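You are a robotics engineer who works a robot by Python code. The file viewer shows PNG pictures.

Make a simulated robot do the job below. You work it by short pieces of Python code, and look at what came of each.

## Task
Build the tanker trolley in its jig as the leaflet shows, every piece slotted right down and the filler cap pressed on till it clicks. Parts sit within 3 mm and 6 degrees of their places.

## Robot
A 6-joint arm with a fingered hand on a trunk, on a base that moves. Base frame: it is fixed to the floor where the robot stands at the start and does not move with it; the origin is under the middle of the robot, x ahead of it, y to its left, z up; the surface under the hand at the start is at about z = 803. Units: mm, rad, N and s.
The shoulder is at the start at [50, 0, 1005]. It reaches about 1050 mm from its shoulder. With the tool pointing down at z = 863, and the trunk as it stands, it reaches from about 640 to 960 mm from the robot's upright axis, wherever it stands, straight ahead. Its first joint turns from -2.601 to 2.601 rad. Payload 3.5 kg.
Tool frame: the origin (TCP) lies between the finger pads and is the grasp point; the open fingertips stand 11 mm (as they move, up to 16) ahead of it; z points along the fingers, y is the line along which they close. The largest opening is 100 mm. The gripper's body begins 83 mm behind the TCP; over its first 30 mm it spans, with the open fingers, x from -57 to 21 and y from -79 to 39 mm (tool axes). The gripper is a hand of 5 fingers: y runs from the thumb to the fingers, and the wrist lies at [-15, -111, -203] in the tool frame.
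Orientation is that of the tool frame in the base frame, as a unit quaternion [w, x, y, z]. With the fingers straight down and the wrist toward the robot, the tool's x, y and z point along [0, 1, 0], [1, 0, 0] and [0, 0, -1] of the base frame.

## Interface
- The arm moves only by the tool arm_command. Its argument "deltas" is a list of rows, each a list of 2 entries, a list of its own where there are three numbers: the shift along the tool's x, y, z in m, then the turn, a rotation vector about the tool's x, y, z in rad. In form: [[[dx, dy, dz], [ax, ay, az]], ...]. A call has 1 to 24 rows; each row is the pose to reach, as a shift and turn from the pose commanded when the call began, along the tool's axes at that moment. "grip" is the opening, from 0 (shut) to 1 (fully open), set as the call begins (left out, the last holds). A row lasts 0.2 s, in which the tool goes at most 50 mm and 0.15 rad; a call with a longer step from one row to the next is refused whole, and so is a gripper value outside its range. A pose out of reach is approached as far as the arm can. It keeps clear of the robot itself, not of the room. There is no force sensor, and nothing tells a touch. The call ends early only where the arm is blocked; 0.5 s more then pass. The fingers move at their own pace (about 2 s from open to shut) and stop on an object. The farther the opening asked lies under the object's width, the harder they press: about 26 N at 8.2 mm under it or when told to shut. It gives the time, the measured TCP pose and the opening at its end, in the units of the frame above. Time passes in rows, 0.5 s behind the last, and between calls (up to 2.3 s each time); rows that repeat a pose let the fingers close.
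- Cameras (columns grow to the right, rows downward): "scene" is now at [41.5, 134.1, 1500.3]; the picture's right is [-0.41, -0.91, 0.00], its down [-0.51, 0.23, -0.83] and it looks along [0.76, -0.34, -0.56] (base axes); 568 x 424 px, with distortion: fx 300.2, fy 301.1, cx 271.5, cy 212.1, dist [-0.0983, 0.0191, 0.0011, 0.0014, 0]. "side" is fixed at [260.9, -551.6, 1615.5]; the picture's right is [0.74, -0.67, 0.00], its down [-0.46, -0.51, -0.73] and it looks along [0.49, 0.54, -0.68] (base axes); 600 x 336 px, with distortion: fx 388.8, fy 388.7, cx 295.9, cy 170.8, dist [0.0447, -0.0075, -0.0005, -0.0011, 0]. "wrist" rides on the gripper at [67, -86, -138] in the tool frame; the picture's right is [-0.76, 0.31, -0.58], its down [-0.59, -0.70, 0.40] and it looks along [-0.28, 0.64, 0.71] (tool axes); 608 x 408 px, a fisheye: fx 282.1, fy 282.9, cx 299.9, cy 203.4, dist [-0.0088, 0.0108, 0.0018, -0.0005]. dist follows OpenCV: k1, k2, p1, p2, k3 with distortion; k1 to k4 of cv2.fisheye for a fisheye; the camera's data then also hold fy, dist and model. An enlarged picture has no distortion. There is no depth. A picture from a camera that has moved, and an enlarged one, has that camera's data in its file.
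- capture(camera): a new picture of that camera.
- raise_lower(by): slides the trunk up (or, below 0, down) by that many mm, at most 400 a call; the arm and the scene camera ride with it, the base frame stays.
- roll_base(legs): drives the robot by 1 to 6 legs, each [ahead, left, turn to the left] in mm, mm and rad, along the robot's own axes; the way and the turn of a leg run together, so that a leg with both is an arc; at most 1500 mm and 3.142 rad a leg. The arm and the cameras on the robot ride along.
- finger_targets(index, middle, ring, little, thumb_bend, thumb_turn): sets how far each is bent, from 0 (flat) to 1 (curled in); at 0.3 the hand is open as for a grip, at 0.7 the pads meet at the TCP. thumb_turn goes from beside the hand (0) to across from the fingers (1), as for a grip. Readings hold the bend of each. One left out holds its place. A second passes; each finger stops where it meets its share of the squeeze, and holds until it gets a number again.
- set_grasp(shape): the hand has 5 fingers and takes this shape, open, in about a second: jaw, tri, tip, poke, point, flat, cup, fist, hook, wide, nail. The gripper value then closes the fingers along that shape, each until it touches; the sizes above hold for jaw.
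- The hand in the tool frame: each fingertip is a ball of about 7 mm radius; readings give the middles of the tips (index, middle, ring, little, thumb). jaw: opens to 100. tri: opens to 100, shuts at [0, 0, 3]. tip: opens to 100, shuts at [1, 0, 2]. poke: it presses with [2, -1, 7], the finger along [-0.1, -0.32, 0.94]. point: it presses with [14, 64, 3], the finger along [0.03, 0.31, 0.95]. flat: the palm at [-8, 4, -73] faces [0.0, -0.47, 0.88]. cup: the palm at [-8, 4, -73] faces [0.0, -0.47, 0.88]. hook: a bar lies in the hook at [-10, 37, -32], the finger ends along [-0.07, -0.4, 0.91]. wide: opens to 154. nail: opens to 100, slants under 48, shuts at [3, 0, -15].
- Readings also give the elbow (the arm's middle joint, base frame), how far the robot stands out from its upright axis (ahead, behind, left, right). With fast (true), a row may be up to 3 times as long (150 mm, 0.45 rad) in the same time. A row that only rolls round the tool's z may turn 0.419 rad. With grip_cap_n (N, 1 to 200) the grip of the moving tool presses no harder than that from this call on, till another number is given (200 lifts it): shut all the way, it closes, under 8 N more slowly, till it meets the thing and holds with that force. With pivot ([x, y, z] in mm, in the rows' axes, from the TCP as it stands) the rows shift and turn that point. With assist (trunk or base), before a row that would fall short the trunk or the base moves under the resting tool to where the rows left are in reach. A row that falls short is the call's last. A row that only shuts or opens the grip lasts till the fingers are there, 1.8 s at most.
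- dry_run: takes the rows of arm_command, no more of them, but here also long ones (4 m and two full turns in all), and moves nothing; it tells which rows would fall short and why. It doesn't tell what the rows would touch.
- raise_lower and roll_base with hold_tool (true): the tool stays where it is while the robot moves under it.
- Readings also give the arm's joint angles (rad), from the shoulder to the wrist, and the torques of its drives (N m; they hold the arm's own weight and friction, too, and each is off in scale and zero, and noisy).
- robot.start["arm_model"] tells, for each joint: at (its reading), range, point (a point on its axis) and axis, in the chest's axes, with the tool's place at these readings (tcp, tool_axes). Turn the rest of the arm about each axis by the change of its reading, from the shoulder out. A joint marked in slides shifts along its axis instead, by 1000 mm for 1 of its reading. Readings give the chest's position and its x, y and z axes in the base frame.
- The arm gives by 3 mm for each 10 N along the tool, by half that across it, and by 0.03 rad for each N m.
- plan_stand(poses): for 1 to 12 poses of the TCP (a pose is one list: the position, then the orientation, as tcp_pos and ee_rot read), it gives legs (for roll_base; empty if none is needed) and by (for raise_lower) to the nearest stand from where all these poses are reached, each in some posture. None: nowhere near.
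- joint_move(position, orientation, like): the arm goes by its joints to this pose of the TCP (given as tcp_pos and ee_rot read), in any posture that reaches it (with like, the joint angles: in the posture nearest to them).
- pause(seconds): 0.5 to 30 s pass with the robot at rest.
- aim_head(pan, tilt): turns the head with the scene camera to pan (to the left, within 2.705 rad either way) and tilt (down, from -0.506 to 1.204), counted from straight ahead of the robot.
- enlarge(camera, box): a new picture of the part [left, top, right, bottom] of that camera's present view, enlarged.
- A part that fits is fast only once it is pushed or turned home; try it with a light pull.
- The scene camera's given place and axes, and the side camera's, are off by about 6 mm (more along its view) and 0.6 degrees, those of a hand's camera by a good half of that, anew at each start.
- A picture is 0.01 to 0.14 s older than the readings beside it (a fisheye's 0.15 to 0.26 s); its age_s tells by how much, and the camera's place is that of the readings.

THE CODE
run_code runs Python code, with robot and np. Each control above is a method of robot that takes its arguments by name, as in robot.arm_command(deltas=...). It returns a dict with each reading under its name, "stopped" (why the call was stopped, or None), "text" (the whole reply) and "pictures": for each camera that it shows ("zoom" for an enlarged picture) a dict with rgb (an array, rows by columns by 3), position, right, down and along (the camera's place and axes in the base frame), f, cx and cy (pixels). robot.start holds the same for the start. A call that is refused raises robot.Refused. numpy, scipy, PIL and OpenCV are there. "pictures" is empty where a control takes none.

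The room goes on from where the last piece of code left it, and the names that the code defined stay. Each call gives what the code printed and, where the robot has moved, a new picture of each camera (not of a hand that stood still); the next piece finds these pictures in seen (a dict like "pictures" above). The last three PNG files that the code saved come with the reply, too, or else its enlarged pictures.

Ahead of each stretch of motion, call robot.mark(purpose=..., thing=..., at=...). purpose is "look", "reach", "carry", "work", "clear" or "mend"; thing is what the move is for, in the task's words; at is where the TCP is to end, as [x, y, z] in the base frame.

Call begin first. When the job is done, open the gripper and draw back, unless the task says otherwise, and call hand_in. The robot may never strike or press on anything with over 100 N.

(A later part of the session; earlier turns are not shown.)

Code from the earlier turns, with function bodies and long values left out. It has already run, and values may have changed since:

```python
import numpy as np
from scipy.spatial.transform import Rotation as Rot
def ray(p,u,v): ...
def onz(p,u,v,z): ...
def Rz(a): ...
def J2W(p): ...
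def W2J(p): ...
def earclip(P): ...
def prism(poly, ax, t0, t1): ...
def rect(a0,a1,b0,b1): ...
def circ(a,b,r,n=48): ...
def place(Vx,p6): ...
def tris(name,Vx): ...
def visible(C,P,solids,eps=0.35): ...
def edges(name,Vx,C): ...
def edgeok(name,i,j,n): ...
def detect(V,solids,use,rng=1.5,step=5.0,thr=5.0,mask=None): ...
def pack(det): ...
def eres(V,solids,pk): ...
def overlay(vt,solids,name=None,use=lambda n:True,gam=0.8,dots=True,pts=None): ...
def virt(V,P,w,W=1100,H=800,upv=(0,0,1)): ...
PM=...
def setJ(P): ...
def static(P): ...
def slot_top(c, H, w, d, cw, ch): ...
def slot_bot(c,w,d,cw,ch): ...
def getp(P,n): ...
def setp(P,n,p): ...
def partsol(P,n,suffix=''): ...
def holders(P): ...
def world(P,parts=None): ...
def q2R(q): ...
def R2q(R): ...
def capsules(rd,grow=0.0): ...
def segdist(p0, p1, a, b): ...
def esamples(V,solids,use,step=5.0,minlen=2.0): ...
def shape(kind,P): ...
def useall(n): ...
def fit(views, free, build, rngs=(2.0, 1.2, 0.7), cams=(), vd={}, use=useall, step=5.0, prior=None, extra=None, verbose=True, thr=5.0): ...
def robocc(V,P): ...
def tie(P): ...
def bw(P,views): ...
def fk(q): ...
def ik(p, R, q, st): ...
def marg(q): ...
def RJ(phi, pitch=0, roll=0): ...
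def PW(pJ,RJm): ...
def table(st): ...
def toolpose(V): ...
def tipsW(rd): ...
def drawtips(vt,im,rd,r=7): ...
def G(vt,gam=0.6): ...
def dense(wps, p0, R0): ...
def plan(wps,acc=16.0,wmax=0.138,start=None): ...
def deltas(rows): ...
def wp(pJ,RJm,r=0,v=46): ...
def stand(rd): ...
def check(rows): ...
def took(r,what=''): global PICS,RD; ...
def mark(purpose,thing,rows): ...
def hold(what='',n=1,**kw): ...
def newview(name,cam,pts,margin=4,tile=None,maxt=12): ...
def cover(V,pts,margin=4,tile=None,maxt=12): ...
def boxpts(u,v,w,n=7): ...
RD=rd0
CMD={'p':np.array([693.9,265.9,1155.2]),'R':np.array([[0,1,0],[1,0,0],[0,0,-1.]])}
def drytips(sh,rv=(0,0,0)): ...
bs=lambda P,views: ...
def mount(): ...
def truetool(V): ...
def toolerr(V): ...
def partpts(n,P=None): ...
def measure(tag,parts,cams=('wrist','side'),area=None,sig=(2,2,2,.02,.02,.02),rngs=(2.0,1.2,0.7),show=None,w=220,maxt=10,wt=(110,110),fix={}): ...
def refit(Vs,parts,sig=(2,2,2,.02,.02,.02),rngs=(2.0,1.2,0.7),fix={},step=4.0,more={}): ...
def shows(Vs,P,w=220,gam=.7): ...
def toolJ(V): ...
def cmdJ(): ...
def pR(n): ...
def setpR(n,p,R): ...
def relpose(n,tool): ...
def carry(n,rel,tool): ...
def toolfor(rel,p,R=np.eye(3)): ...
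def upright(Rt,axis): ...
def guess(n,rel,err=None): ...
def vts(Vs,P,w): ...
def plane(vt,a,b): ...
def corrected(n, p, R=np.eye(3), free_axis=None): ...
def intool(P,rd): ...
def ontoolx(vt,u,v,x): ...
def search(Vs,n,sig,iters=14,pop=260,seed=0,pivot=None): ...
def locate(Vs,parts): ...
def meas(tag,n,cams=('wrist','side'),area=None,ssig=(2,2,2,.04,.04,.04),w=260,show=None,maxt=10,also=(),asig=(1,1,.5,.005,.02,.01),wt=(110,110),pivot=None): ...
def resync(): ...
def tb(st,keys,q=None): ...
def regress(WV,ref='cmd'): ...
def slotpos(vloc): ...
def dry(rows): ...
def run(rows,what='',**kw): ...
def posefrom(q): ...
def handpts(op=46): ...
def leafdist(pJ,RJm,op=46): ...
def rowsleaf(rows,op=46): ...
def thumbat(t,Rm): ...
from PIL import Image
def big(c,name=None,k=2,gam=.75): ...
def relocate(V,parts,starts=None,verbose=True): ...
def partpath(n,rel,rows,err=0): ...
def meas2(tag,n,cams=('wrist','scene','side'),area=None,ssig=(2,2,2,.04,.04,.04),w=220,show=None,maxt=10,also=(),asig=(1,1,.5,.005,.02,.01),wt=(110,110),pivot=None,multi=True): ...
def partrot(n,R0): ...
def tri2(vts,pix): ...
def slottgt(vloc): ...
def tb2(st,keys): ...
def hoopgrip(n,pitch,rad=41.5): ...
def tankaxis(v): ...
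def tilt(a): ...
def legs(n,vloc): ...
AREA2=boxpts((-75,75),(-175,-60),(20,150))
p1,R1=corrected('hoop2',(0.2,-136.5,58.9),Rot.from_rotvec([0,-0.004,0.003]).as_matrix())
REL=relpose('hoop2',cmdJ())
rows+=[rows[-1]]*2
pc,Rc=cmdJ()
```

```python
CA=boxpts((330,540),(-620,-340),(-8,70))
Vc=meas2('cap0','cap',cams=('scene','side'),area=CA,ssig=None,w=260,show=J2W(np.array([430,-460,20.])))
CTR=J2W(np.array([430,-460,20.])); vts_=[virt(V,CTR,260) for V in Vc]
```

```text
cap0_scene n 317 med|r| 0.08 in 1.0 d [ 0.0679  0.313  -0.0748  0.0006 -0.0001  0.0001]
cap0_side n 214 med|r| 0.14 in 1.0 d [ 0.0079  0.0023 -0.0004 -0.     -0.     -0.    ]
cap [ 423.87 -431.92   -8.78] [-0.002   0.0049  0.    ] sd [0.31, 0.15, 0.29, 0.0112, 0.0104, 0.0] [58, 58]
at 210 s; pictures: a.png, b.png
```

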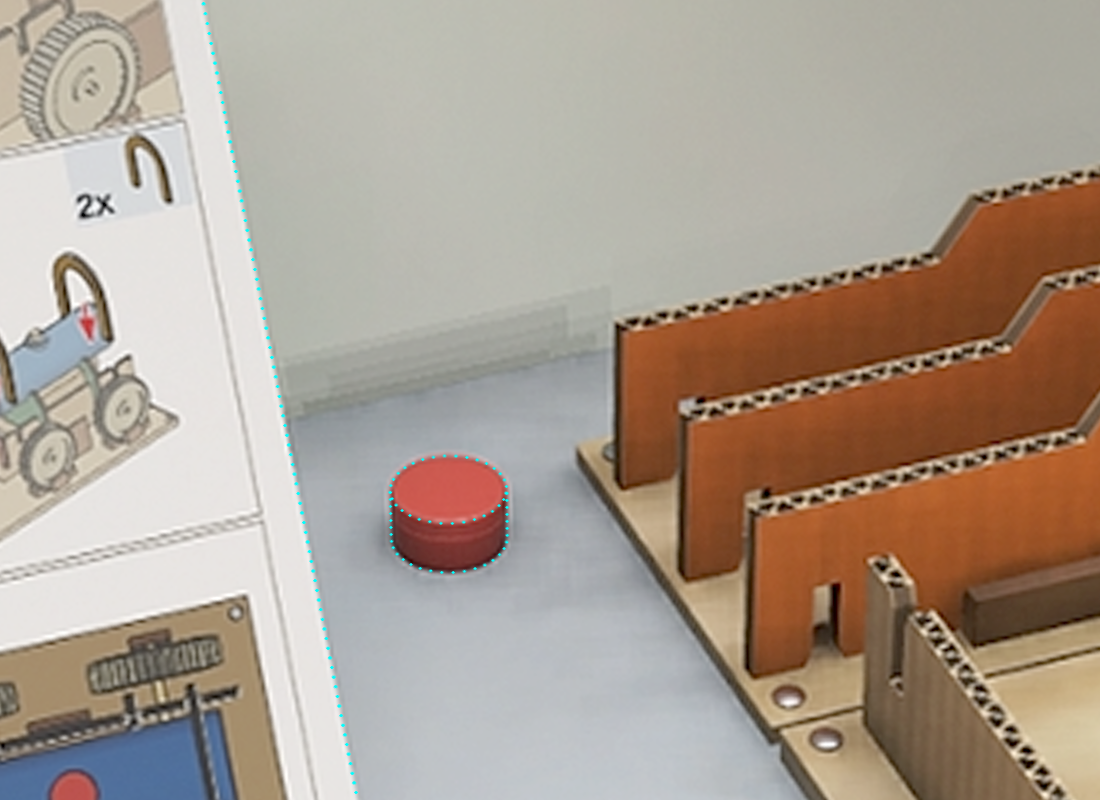

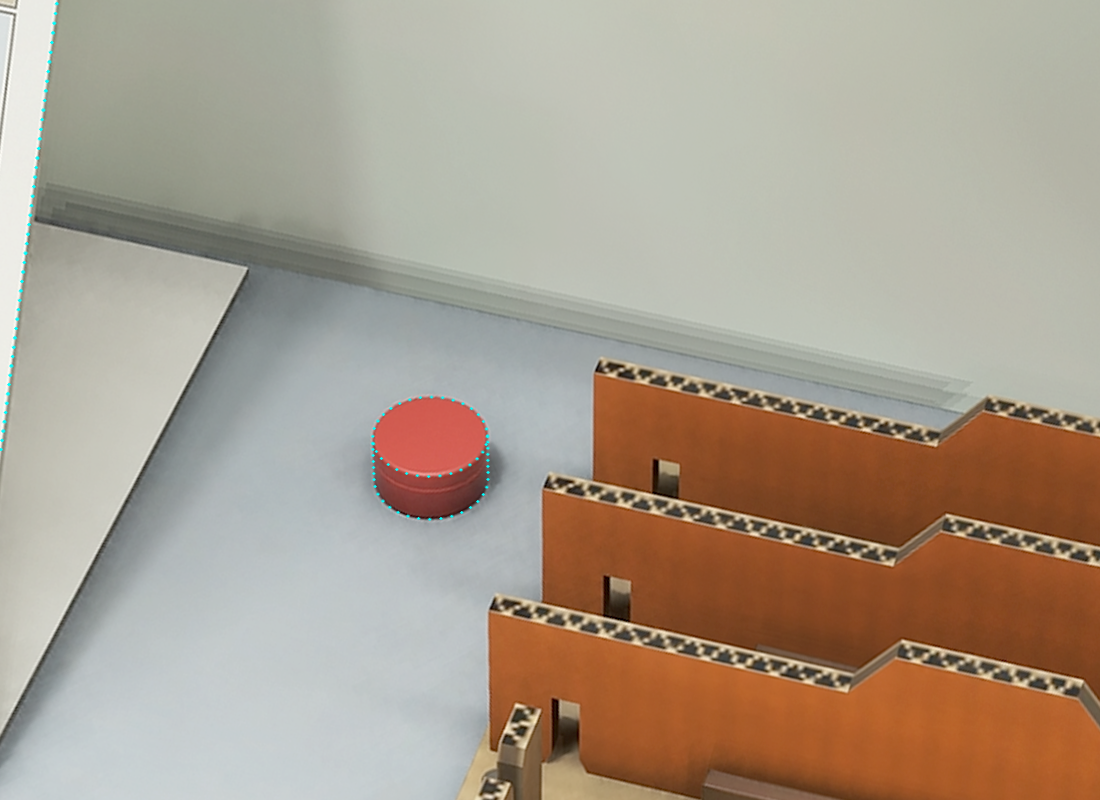

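```python
import inspect
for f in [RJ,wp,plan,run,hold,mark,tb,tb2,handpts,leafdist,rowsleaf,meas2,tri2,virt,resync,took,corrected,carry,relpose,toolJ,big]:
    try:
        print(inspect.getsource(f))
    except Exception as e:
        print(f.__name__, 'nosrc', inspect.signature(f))
print(cmdJ())
print({k:v for k,v in RD.items() if k not in('pictures','text')})
```

```text
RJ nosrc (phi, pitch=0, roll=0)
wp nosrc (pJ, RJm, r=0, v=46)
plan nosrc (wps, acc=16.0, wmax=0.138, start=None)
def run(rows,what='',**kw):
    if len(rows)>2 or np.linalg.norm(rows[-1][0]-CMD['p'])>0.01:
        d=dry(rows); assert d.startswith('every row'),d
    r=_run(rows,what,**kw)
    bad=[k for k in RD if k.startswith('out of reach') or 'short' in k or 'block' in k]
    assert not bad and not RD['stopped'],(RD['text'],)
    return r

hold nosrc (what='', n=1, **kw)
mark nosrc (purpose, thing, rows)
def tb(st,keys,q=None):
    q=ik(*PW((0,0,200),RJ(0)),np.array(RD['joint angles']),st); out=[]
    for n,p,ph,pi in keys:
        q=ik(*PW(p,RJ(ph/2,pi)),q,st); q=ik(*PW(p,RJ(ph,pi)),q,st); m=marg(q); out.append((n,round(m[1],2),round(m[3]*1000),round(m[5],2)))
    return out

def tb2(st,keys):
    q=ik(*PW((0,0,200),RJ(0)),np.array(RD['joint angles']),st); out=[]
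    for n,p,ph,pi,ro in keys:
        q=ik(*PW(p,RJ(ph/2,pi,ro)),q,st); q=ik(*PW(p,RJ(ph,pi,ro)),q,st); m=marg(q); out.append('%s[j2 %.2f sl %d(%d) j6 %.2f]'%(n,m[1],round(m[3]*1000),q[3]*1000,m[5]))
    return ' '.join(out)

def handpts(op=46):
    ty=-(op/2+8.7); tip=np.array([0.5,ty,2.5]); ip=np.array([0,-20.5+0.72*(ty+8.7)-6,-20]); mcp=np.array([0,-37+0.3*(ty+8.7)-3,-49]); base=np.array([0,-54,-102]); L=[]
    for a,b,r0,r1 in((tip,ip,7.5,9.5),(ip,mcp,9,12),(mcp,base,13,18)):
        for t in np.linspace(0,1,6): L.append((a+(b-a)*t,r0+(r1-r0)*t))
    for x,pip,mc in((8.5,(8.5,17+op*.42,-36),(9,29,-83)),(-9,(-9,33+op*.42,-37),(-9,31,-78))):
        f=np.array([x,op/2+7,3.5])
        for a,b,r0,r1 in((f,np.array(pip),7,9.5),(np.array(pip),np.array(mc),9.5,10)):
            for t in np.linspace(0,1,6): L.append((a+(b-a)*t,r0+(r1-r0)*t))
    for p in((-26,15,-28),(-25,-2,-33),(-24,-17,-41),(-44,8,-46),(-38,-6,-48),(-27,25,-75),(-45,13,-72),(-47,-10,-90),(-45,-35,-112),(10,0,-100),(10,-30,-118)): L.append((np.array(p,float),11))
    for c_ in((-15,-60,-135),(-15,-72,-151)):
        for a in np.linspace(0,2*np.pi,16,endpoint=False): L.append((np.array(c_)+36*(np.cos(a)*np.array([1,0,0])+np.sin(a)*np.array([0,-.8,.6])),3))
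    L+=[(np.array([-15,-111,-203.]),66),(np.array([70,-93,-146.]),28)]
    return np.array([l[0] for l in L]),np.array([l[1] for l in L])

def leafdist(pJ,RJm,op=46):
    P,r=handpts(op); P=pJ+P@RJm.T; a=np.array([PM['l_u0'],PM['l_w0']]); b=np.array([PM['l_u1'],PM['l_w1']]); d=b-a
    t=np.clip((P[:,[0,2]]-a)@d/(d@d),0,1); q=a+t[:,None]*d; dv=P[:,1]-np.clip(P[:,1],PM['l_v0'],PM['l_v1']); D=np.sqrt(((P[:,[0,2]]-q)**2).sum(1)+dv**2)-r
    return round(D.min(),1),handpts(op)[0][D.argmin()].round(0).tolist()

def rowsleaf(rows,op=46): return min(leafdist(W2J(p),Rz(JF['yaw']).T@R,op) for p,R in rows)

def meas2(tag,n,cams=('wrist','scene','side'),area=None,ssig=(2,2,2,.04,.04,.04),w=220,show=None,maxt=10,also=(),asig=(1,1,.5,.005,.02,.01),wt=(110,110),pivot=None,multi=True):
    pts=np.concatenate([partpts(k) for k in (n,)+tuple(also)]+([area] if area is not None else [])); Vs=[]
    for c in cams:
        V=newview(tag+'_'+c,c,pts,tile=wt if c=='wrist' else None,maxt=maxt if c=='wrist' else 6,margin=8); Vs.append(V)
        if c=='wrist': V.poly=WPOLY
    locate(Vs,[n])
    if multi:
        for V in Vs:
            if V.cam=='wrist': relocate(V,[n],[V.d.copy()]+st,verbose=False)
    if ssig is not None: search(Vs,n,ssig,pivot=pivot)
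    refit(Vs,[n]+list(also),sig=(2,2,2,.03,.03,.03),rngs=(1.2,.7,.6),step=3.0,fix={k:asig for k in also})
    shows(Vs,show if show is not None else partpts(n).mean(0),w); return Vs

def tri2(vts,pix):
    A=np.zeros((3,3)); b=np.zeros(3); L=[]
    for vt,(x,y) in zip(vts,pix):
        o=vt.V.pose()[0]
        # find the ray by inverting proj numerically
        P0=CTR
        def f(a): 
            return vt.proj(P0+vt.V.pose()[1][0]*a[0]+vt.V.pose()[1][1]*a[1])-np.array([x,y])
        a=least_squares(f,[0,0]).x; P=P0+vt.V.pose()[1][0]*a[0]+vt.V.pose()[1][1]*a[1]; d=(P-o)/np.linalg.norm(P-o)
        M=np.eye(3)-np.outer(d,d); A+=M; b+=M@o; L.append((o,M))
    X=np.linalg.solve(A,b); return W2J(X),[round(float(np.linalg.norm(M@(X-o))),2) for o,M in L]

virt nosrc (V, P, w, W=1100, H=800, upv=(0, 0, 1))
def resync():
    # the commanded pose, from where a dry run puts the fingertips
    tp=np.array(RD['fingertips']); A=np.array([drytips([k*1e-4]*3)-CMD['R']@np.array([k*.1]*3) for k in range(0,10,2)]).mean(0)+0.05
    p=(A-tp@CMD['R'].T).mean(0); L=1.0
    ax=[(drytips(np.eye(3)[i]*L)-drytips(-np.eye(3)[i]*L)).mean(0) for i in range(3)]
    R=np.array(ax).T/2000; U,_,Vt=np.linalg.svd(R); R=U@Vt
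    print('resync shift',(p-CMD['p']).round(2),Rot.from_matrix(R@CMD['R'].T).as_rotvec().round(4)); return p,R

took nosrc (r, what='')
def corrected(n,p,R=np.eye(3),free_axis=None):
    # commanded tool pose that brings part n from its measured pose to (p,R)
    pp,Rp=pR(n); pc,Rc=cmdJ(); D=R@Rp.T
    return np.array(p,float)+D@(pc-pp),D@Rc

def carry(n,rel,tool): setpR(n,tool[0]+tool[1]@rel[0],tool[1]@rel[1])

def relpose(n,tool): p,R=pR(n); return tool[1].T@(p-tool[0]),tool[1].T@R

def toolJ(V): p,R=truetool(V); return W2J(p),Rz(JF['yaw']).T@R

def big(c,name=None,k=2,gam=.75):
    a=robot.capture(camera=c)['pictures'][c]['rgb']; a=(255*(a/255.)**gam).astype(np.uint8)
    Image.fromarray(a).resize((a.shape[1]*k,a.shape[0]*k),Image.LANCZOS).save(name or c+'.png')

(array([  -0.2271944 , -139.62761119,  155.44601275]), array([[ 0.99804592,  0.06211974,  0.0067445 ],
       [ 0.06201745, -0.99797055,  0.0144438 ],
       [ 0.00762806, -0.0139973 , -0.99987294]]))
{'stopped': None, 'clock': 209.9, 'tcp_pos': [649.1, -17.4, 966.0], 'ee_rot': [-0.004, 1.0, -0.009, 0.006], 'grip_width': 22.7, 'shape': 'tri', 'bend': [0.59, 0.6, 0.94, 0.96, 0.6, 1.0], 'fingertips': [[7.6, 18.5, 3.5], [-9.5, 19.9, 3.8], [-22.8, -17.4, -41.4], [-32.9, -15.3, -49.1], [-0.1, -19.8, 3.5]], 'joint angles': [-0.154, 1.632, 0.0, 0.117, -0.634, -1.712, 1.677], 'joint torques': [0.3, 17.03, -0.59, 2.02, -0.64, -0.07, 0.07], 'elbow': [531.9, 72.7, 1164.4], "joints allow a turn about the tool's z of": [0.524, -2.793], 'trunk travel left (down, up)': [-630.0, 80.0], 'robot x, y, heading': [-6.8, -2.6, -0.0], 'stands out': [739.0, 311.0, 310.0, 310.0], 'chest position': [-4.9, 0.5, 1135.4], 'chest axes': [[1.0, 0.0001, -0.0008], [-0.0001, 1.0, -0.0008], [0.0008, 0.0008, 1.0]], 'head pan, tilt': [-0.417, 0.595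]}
at 210 s; pictures: none, as the robot has not moved
```

```python
big('scene','a.png'); big('side','b.png'); big('wrist','c.png')
print({k:round(float(v),2) for k,v in PM.items() if k.startswith('l_') or k.startswith('cap') or k.startswith('c_')})
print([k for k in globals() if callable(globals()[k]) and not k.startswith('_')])
```

```text
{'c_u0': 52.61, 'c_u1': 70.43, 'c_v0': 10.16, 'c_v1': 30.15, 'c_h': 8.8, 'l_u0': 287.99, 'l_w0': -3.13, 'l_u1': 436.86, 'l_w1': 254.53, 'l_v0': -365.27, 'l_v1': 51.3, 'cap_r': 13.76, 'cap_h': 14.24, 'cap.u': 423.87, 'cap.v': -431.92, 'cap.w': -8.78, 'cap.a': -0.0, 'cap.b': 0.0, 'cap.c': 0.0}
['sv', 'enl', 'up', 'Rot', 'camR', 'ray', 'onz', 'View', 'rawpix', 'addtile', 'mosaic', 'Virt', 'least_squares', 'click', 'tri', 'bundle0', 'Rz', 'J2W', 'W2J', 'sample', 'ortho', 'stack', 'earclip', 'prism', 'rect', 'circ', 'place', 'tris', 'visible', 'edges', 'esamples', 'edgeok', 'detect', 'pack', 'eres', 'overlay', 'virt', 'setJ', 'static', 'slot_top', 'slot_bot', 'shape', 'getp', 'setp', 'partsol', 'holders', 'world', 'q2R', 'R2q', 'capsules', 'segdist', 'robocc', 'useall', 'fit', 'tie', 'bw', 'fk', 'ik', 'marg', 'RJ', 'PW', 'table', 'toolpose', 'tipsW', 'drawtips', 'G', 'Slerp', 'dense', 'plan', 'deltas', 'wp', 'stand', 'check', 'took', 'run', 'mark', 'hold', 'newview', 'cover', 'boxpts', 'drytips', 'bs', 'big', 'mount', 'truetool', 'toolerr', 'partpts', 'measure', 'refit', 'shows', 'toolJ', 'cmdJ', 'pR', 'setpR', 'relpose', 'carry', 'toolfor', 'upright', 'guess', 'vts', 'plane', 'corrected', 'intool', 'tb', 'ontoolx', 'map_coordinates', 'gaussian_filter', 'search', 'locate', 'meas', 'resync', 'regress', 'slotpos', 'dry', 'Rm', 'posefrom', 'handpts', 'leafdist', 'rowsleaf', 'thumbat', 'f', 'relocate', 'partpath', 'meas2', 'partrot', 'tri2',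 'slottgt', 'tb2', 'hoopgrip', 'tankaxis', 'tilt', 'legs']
at 210 s; pictures: a.png, b.png, c.png
```

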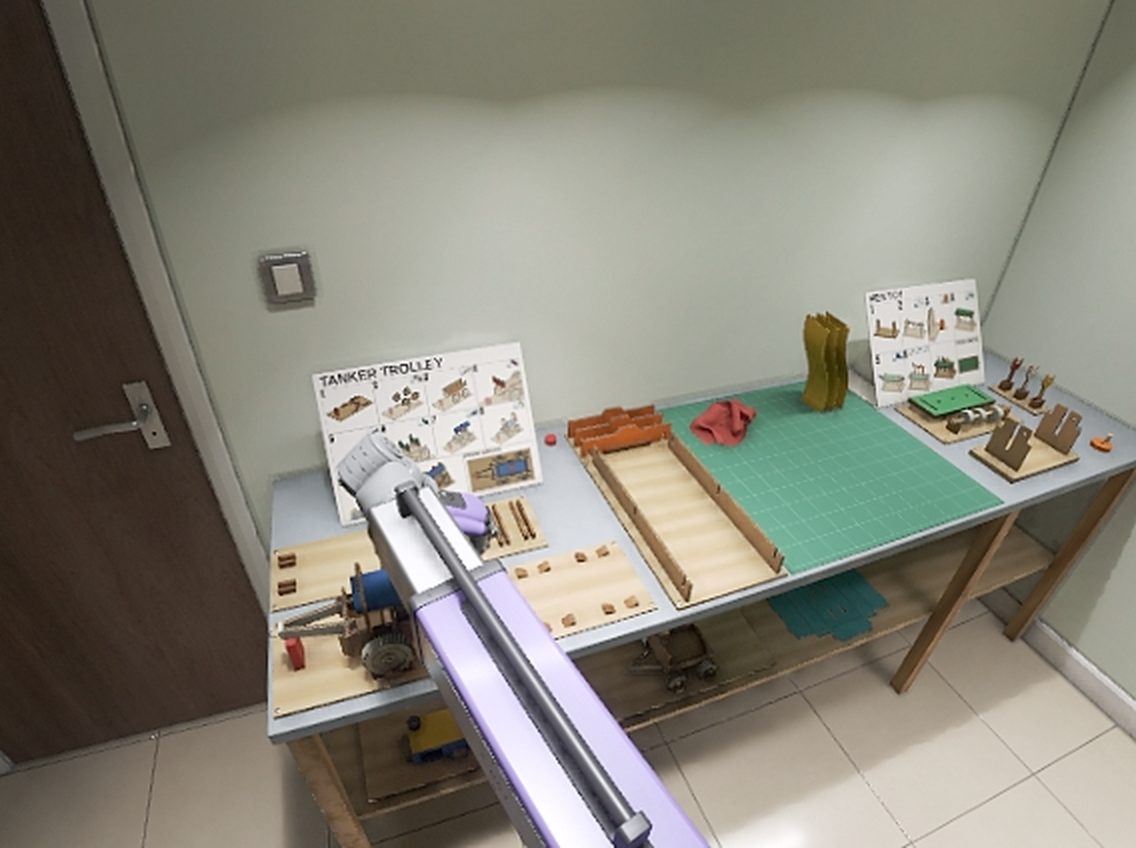

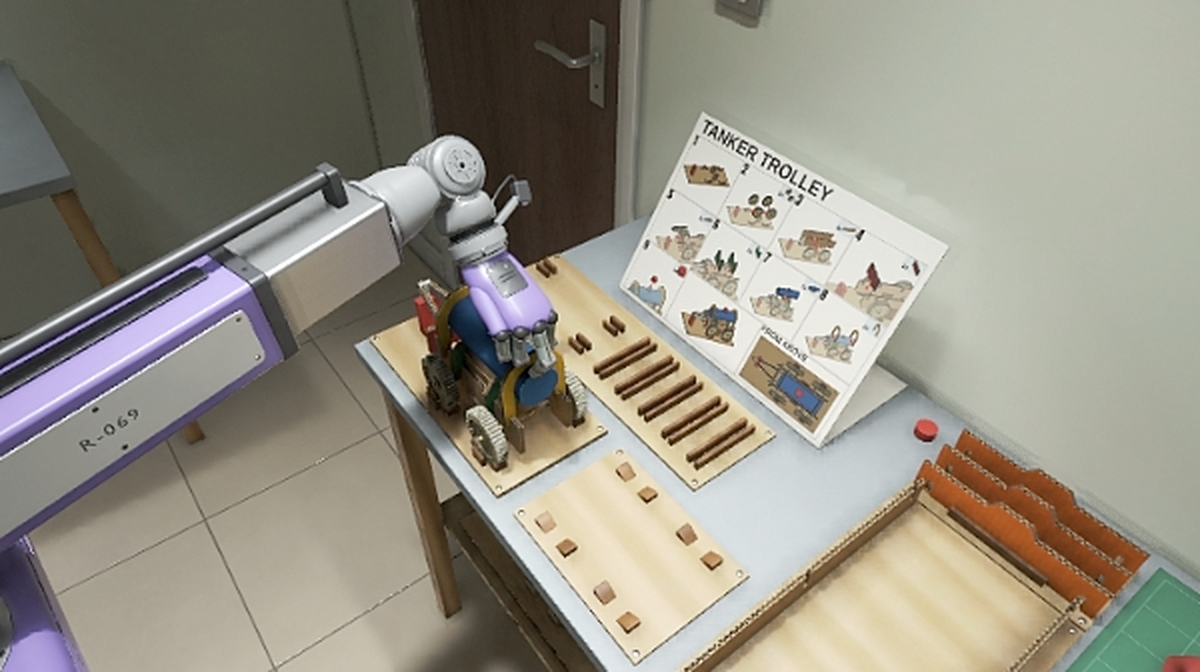

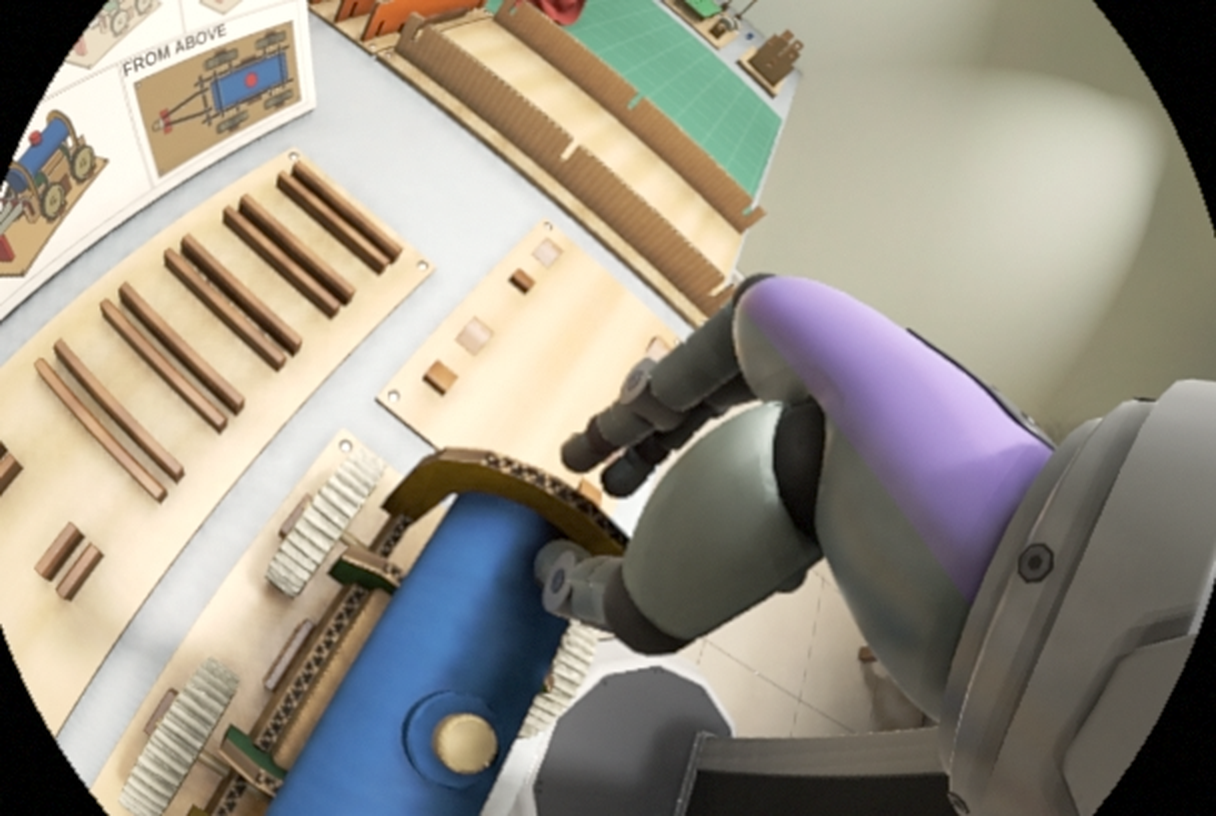

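```python
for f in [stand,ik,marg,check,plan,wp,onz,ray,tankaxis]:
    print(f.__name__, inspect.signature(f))
print(stand())
capJ=np.array([423.7,-432,2.5])
print(J2W(capJ))
def obst(pJ,R,op):
    P,r=handpts(op); P=pJ+P@R.T
    # orange plates box
    lo=np.array([340,-700,-9]); hi=np.array([432,-472,50]); d=np.linalg.norm(P-np.clip(P,lo,hi),axis=1)-r
    wall=(490-P[:,0]-r).min()
    return round(d.min(),1),handpts(op)[0][d.argmin()].round(0).tolist(),round(wall,1)
for phi in (0,10,20,25,30,40,50):
    for pitch in (0,-5,-8):
        R=RJ(phi,pitch,0); print(phi,pitch,leafdist(capJ,R,44),obst(capJ,R,44))
```

```text
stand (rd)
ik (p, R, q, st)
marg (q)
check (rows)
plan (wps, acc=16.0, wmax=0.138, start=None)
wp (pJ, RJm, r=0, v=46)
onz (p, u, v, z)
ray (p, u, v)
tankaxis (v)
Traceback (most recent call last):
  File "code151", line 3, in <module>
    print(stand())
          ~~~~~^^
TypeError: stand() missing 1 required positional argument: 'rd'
at 210 s; pictures: none, as the robot has not moved
```

```python
print(stand(RD))
capJ=np.array([423.7,-432,2.5])
print(J2W(capJ))
def obst(pJ,R,op):
    P,r=handpts(op); P=pJ+P@R.T
    lo=np.array([340,-700,-9]); hi=np.array([432,-472,50]); d=np.linalg.norm(P-np.clip(P,lo,hi),axis=1)-r
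    wall=(490-P[:,0]-r).min()
    return round(d.min(),1),handpts(op)[0][d.argmin()].round(0).tolist(),round(wall,1)
for phi in (0,10,20,25,30,40,50):
    for pitch in (0,-5,-8):
        R=RJ(phi,pitch,0); print(phi,pitch,leafdist(capJ,R,44),obst(capJ,R,44))
```

```text
(-6.8, -2.6, -0.0, 1135.4)
[1047.63261516 -344.30722175  812.94621606]
0 0 (np.float64(10.9), [70.0, -93.0, -146.0]) (np.float64(-11.0), [-44.0, 8.0, -46.0], np.float64(5.3))
0 -5 (np.float64(7.5), [70.0, -93.0, -146.0]) (np.float64(-8.8), [-44.0, 8.0, -46.0], np.float64(5.3))
0 -8 (np.float64(5.3), [70.0, -93.0, -146.0]) (np.float64(-6.0), [-44.0, 8.0, -46.0], np.float64(5.3))
10 0 (np.float64(22.2), [70.0, -93.0, -146.0]) (np.float64(-9.4), [-38.0, -6.0, -48.0], np.float64(4.5))
10 -5 (np.float64(18.8), [70.0, -93.0, -146.0]) (np.float64(-4.2), [-38.0, -6.0, -48.0], np.float64(5.1))
10 -8 (np.float64(17.5), [70.0, -93.0, -146.0]) (np.float64(-2.2), [-44.0, 8.0, -46.0], np.float64(5.4))
20 0 (np.float64(35.8), [70.0, -93.0, -146.0]) (np.float64(-8.7), [-38.0, -6.0, -48.0], np.float64(5.3))
20 -5 (np.float64(31.0), [70.0, -93.0, -146.0]) (np.float64(-3.7), [-38.0, -6.0, -48.0], np.float64(6.5))
20 -8 (np.float64(28.8), [70.0, -93.0, -146.0]) (np.float64(-0.7), [-38.0, -6.0, -48.0], np.float64(7.1))
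25 0 (np.float64(43.1), [70.0, -93.0, -146.0]) (np.float64(-7.2), [-38.0, -6.0, -48.0], np.float64(6.3))
25 -5 (np.float64(38.1), [70.0, -93.0, -146.0]) (np.float64(-3.1), [-38.0, -6.0, -48.0], np.float64(7.7))
25 -8 (np.float64(35.6), [70.0, -93.0, -146.0]) (np.float64(-0.2), [-38.0, -6.0, -48.0], np.float64(8.6))
30 0 (np.float64(50.6), [70.0, -93.0, -146.0]) (np.float64(-4.1), [-38.0, -6.0, -48.0], np.float64(7.7))
30 -5 (np.float64(45.5), [70.0, -93.0, -146.0]) (np.float64(-1.7), [-38.0, -6.0, -48.0], np.float64(9.3))
30 -8 (np.float64(42.9), [70.0, -93.0, -146.0]) (np.float64(0.7), [-38.0, -6.0, -48.0], np.float64(10.3))
40 0 (np.float64(65.8), [70.0, -93.0, -146.0]) (np.float64(-2.8), [0.0, -47.0, -49.0], np.float64(11.6))
40 -5 (np.float64(61.1), [70.0, -93.0, -146.0]) (np.float64(0.4), [0.0, -47.0, -49.0], np.float64(13.7))
40 -8 (np.float64(58.5), [70.0, -93.0, -146.0]) (np.float64(2.3), [0.0, -47.0, -49.0], np.float64(14.9))
50 0 (np.float64(72.7), [10.0, 0.0, -100.0]) (np.float64(-8.4), [0.0, -47.0, -49.0], np.float64(12.5))
50 -5 (np.float64(65.1), [10.0, 0.0, -100.0]) (np.float64(-5.8), [0.0, -47.0, -49.0], np.float64(17.4))
50 -8 (np.float64(60.8), [10.0, 0.0, -100.0]) (np.float64(-4.3), [0.0, -47.0, -49.0], np.float64(20.5))
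at 210 s; pictures: none, as the robot has not moved
```

```python
CTR=J2W(np.array([400,-470,15.]))
pts=boxpts((320,520),(-560,-350),(-9,70))
Vc=[newview('cp_'+c,c,pts,maxt=6,margin=8) for c in ('side','scene')]
vts_=[virt(V,CTR,260) for V in Vc]
print(type(vts_[0]),[k for k in vars(vts_[0])])
for st_ in [(140,-200),(140,-250),(130,-280),(120,-300),(120,-330),(150,-330),(150,-30)]:
    s=(st_[0],st_[1],0,1135.4)
    print(st_,tb2(s,[('cap',(423.7,-432,2.5),30,-10,0),('capH',(423.7,-432,80),30,-10,0)]+[('n%d'%ph,(-0.8,-59,157),ph,-10,0) for ph in (-60,-30,0,30,60)]))
```

```text
<class 'Virt'> ['V', 'Q', 'f', 'W', 'H', 'cx', 'cy', 'ok', 'img', 'mmpp']
(140, -200) cap[j2 0.75 sl 34(298) j6 1.17] capH[j2 0.85 sl 42(289) j6 1.08] n-60[j2 0.78 sl 94(94) j6 0.09] n-30[j2 0.77 sl 37(37) j6 0.39] n0[j2 0.77 sl -18(-17) j6 0.72] n30[j2 0.76 sl -53(-52) j6 0.97] n60[j2 0.76 sl -52(-52) j6 0.99]
(140, -250) cap[j2 0.75 sl 43(288) j6 1.20] capH[j2 0.85 sl 51(280) j6 1.10] n-60[j2 0.78 sl 128(128) j6 0.06] n-30[j2 0.78 sl 72(71) j6 0.35] n0[j2 0.77 sl 15(15) j6 0.68] n30[j2 0.76 sl -23(-23) j6 0.95] n60[j2 0.76 sl -28(-28) j6 1.01]
(130, -280) cap[j2 0.75 sl 37(294) j6 1.21] capH[j2 0.85 sl 46(285) j6 1.11] n-60[j2 0.79 sl 156(156) j6 0.05] n-30[j2 0.78 sl 100(100) j6 0.34] n0[j2 0.77 sl 43(43) j6 0.67] n30[j2 0.77 sl 3(3) j6 0.95] n60[j2 0.77 sl -4(-3) j6 1.02]
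(120, -300) cap[j2 0.75 sl 30(301) j6 1.21] capH[j2 0.85 sl 38(293) j6 1.12] n-60[j2 0.79 sl 154(177) j6 0.04] n-30[j2 0.78 sl 122(121) j6 0.34] n0[j2 0.78 sl 65(64) j6 0.66] n30[j2 0.77 sl 24(24) j6 0.94] n60[j2 0.77 sl 16(15) j6 1.03]
(120, -330) cap[j2 0.75 sl 32(299) j6 1.22] capH[j2 0.85 sl 40(291) j6 1.13] n-60[j2 0.79 sl 132(199) j6 0.03] n-30[j2 0.78 sl 144(143) j6 0.32] n0[j2 0.78 sl 87(86) j6 0.64] n30[j2 0.77 sl 44(44) j6 0.93] n60[j2 0.77 sl 33(33) j6 1.03]
(150, -330) cap[j2 0.75 sl 62(270) j6 1.23] capH[j2 0.85 sl 70(261) j6 1.13] n-60[j2 0.79 sl 152(179) j6 0.01] n-30[j2 0.78 sl 125(124) j6 0.29] n0[j2 0.78 sl 67(67) j6 0.62] n30[j2 0.77 sl 23(23) j6 0.91] n60[j2 0.77 sl 10(9) j6 1.03]
(150, -30) cap[j2 0.76 sl -12(343) j6 1.08] capH[j2 0.85 sl -4(335) j6 1.00] n-60[j2 0.77 sl -7(-7) j6 0.24] n-30[j2 0.76 sl -65(-65) j6 0.56] n0[j2 0.75 sl -111(-111) j6 0.87] n30[j2 0.74 sl -126(-126) j6 1.00] n60[j2 0.75 sl -103(-102) j6 0.84]
at 210 s; pictures: 2085_zoom.png, 2086_zoom.png, 2088_zoom.png
```

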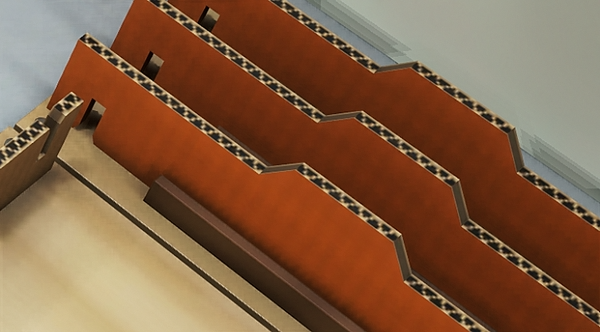

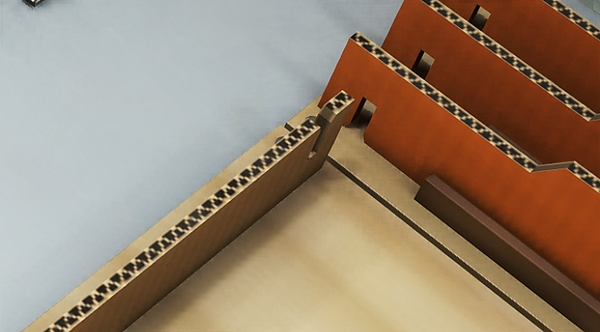

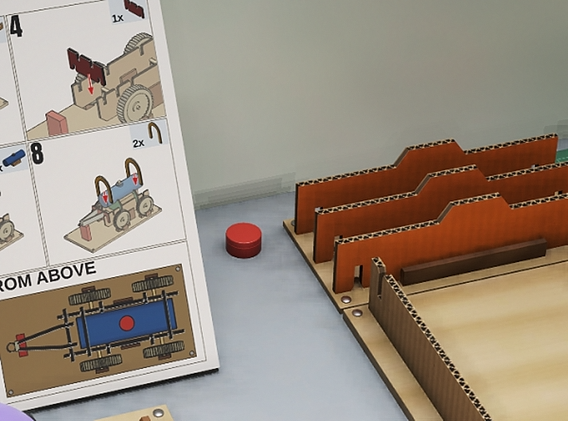

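```python
from PIL import ImageDraw
for vt,nm in zip(vts_,('a.png','b.png')):
    im=Image.fromarray(np.asarray(vt.img).astype(np.uint8)) if not isinstance(vt.img,Image.Image) else vt.img.copy()
    d=ImageDraw.Draw(im)
    def ln(a,b,c): 
        pa=vt.proj(J2W(np.array(a,float))); pb=vt.proj(J2W(np.array(b,float))); d.line([tuple(np.ravel(pa)),tuple(np.ravel(pb))],fill=c)
    for u,c in((480,'red'),(500,'yellow'),(520,'blue')): ln((u,-350,-8.5),(u,-520,-8.5),c)
    for u in (344,383,423.5):
        ln((u,-474,44.5),(u,-530,44.5),'cyan'); ln((u,-474,44.5),(u,-474,-3),'cyan')
    im.save(nm)
```

```text
at 210 s; pictures: a.png, b.png
```

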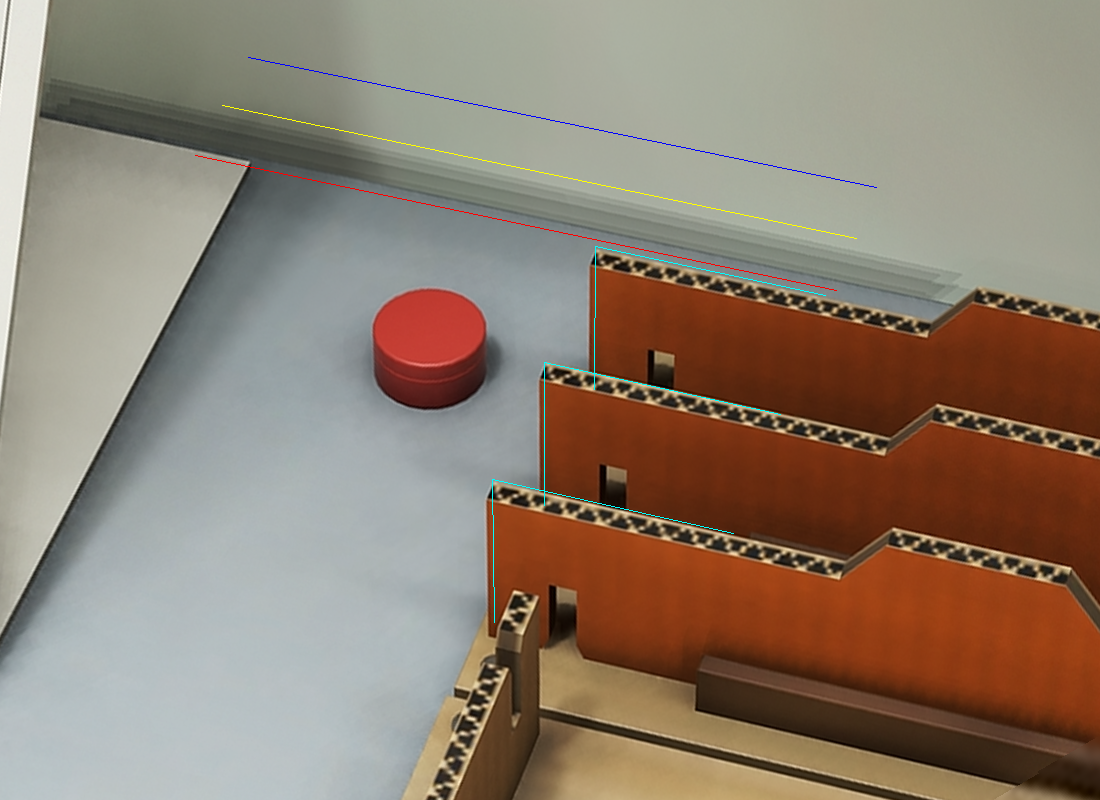

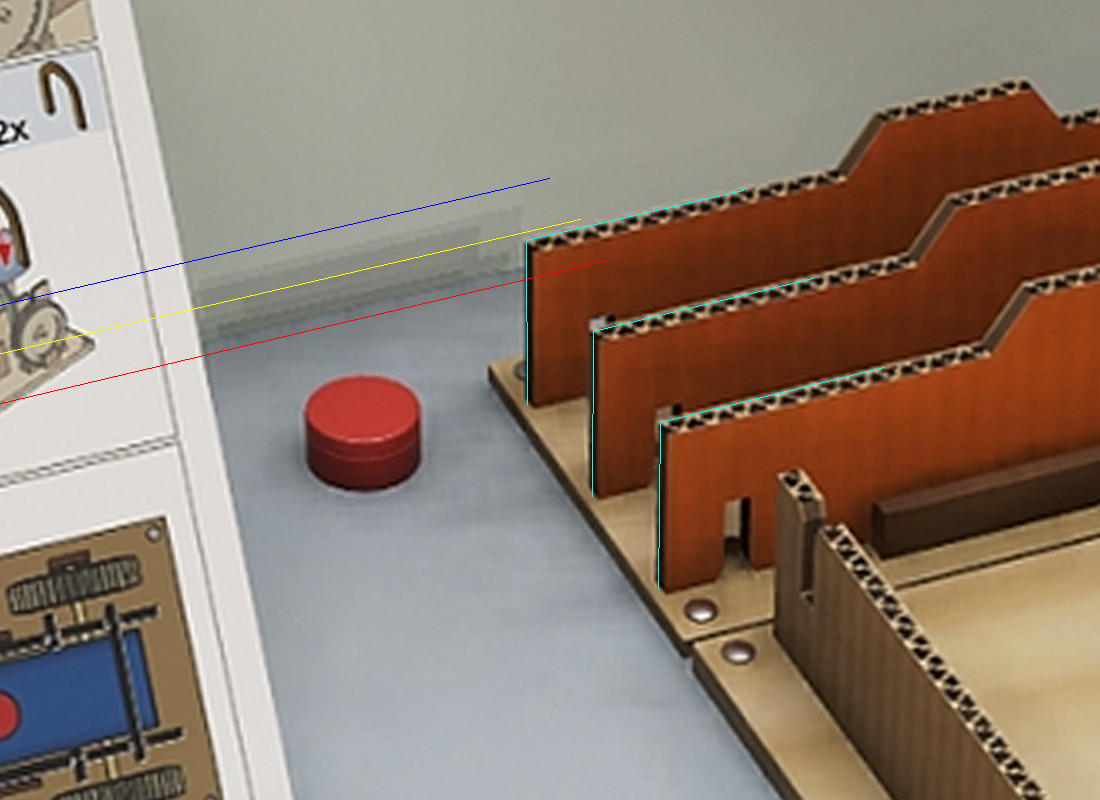

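```python
def obst(pJ,R,op):
    P0,r=handpts(op); P=pJ+P0@R.T; best=(1e9,)
    for lo,hi in [((u,-700,-9),(u+5,-474,44.5)) for u in (344,383,423.5)]+[((30,-700,-9),(450,-464,-3)),((40,-494,-9),(312,-489,46))]+[((u,-620,-9),(u+5,-550,60)) for u in (344,383,423.5)]:
        d=np.linalg.norm(P-np.clip(P,lo,hi),axis=1)-r
        if d.min()<best[0]: best=(round(float(d.min()),1),P0[d.argmin()].round(0).tolist())
    return best+(round(float((485-P[:,0]-r).min()),1),)
for phi in (15,20,25,30,35,40):
    for pitch,roll in ((-5,0),(-8,0),(-10,0),(-12,0),(-10,-3)):
        R=RJ(phi,pitch,roll); print(phi,pitch,roll,float(leafdist(capJ,R,40)[0]),obst(capJ,R,40))
print(RJ(30,-10,0).round(3))
```

```text
15 -5 0 24.5 (1.1, [-38.0, -6.0, -48.0], 2.2)
15 -8 0 22.8 (4.1, [-38.0, -6.0, -48.0], 2.7)
15 -10 0 22.1 (6.1, [-38.0, -6.0, -48.0], 3.1)
15 -12 0 21.4 (8.1, [-38.0, -6.0, -48.0], 3.4)
15 -10 -3 25.7 (5.4, [-38.0, -6.0, -48.0], 5.1)
20 -5 0 31.0 (1.4, [-38.0, -6.0, -48.0], 3.0)
20 -8 0 28.8 (4.3, [-38.0, -6.0, -48.0], 3.7)
20 -10 0 27.6 (6.3, [-38.0, -6.0, -48.0], 4.2)
20 -12 0 26.7 (8.3, [-38.0, -6.0, -48.0], 4.6)
20 -10 -3 31.6 (5.4, [-38.0, -6.0, -48.0], 6.2)
25 -5 0 38.1 (2.4, [-38.0, -6.0, -48.0], 4.2)
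25 -8 0 35.6 (5.0, [-38.0, -6.0, -48.0], 5.1)
25 -10 0 34.1 (6.8, [-38.0, -6.0, -48.0], 5.6)
25 -12 0 32.9 (8.7, [-38.0, -6.0, -48.0], 6.2)
25 -10 -3 38.4 (5.6, [-38.0, -6.0, -48.0], 7.6)
30 -5 0 45.5 (4.1, [-38.0, -6.0, -48.0], 5.8)
30 -8 0 42.9 (6.2, [-38.0, -6.0, -48.0], 6.8)
30 -10 0 41.3 (7.8, [-38.0, -6.0, -48.0], 7.5)
30 -12 0 39.9 (9.4, [-38.0, -6.0, -48.0], 8.1)
30 -10 -3 45.9 (6.2, [-38.0, -6.0, -48.0], 9.4)
35 -5 0 53.2 (4.8, [-24.0, -17.0, -41.0], 7.7)
35 -8 0 50.6 (6.9, [-24.0, -17.0, -41.0], 8.8)
35 -10 0 49.0 (8.4, [0.0, -29.0, 2.0], 9.6)
35 -12 0 47.4 (8.3, [0.0, -29.0, 2.0], 10.4)
35 -10 -3 53.8 (7.2, [-38.0, -6.0, -48.0], 11.5)
40 -5 0 61.1 (4.1, [0.0, -46.0, -49.0], 10.0)
40 -8 0 58.5 (5.8, [0.0, -46.0, -49.0], 11.2)
40 -10 0 55.1 (6.4, [0.0, -29.0, 2.0], 12.1)
40 -12 0 51.7 (6.3, [0.0, -29.0, 2.0], 12.9)
40 -10 -3 57.6 (4.5, [0.0, -46.0, -49.0], 13.9)
[[-0.492  0.866  0.087]
 [ 0.853  0.5   -0.15 ]
 [-0.174  0.    -0.985]]
at 210 s; pictures: none, as the robot has not moved
```

```python
p0,R0=cmdJ()
rows=plan([wp(p0+np.array([0,0,14.]),R0,r=0,v=12),wp(p0+np.array([0,0,42.]),R0,v=25)])
print(len(rows),[W2J(p).round(1).tolist() for p,R in rows])
mark('clear','second hoop',rows); run(rows,'lift off hoop2')
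robot.mark(purpose='look',thing='floor on the way to the filler cap',at=[float(x) for x in CMD['p']])
r=robot.aim_head(pan=-1.1,tilt=1.0); took(r,'head')
big('scene','a.png'); big('side','b.png')
```

```text
4 [[-0.2, -139.6, 161.9], [-0.2, -139.6, 173.4], [-0.2, -139.6, 190.8], [-0.2, -139.6, 197.4]]
lift off hoop2 t 211.2 stopped None | J [  -1.1 -139.2  197. ] err [-0.9  0.5 -0.5] [-0.0056 -0.0047  0.0005] grip 22.7 chest z 1135.4
   tips [[7.6, 18.5, 3.5], [-9.5, 19.9, 3.8], [-23.1, -16.0, -40.1], [-32.9, -15.3, -49.1], [-0.1, -19.8, 3.5]] 
   torq [0.57, 17.29, -0.69, 3.84, -0.75, -0.11, 0.04] q [-0.154, 1.702, 0.0, 0.12, -0.641, -1.768, 1.635]
head t 212.7 stopped None | J [  -0.9 -139.2  197.3] err [-0.7  0.4 -0.2] [-0.0056 -0.0047  0.0005] grip 22.7 chest z 1135.5
   tips [[7.6, 18.5, 3.5], [-9.5, 19.9, 3.8], [-23.1, -16.0, -40.1], [-32.9, -15.3, -49.1], [-0.1, -19.8, 3.5]] 
   torq [0.16, 17.03, -0.63, 3.62, -0.67, -0.05, 0.05] q [-0.154, 1.702, 0.0, 0.12, -0.641, -1.768, 1.635]
at 213 s; pictures: scene, wrist, side, a.png, b.png
```

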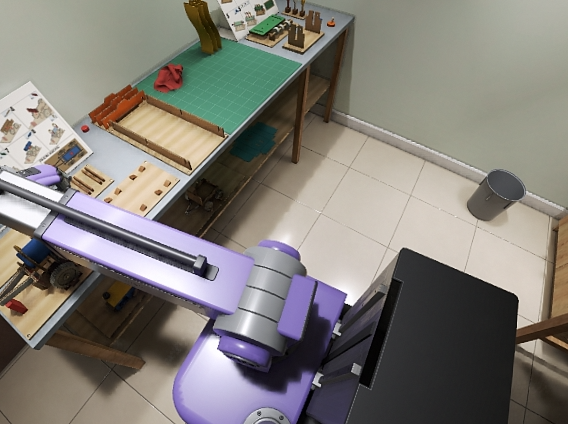

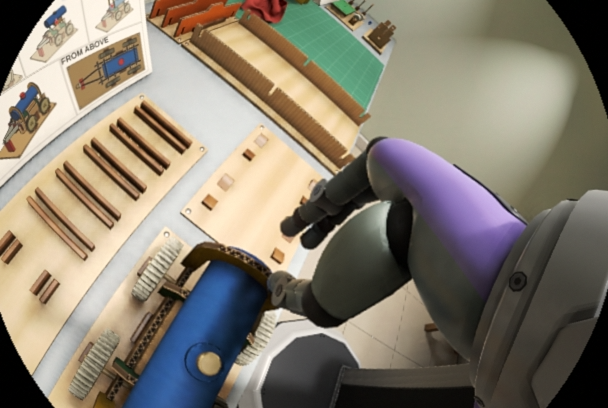

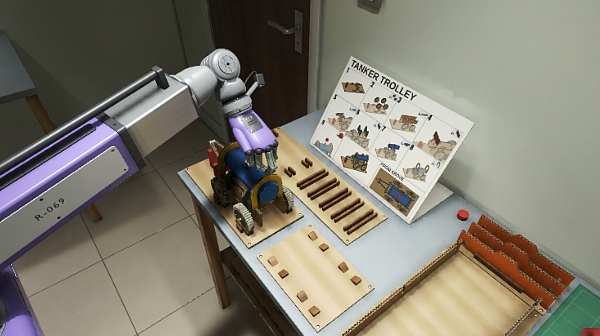

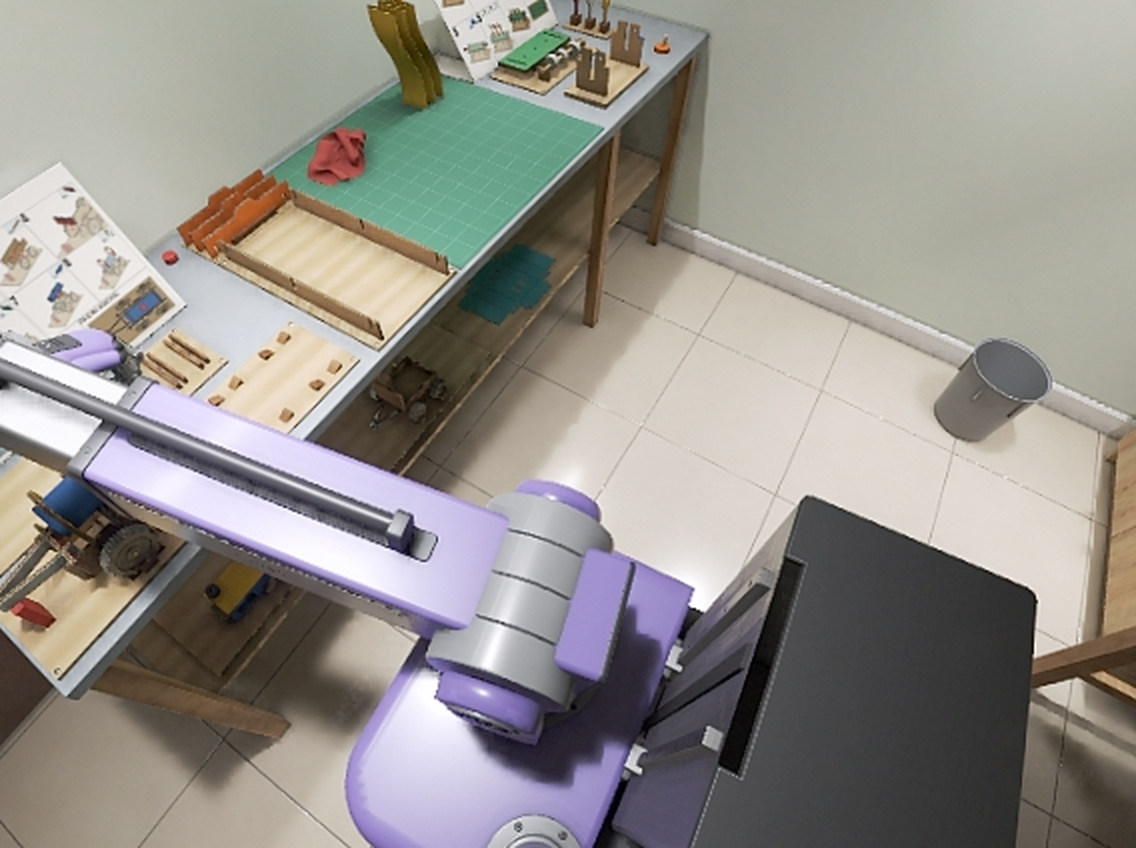

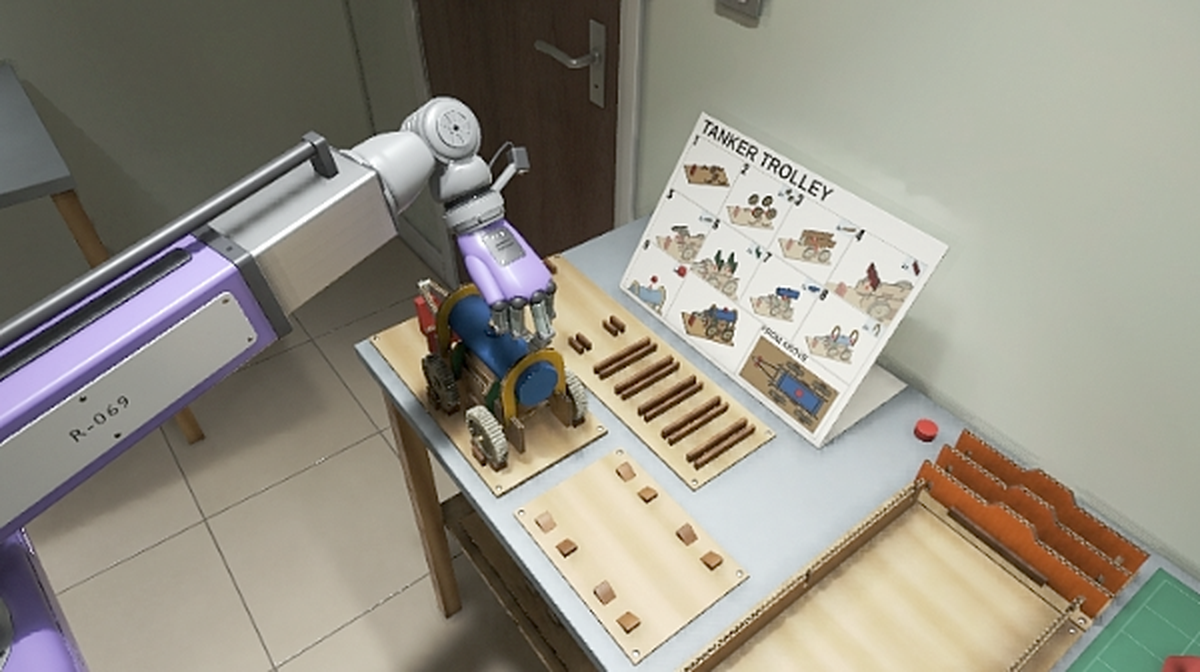

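```python
p=seen['scene']
for px in [(66,690),(315,440),(380,350),(605,135),(705,35)]:
    X=onz(p,px[0]/2,px[1]/2,802); print(np.round(X),W2J(X).round())
for px in [(285,733),(592,323),(655,243)]:
    X=onz(p,px[0]/2,px[1]/2,0); print('leg',np.round(X),W2J(X).round())
print(RD['robot x, y, heading'])
```

```text
[584. 300. 802.] [-91. 173.  -8.]
[ 521. -161.  802.] [-116. -291.   -8.]
[ 536. -357.  802.] [ -86. -486.   -8.]
[  455. -1139.   802.] [ -103. -1272.    -8.]
[  412. -1779.   802.] [  -95. -1913.    -8.]
leg [606. 279.   0.] [ -67.  154. -810.]
leg [  490. -1271.     0.] [  -58. -1401.  -810.]
leg [  443. -1778.     0.] [  -63. -1909.  -810.]
[-6.8, -2.6, -0.0]
at 213 s; pictures: none, as the robot has not moved
```

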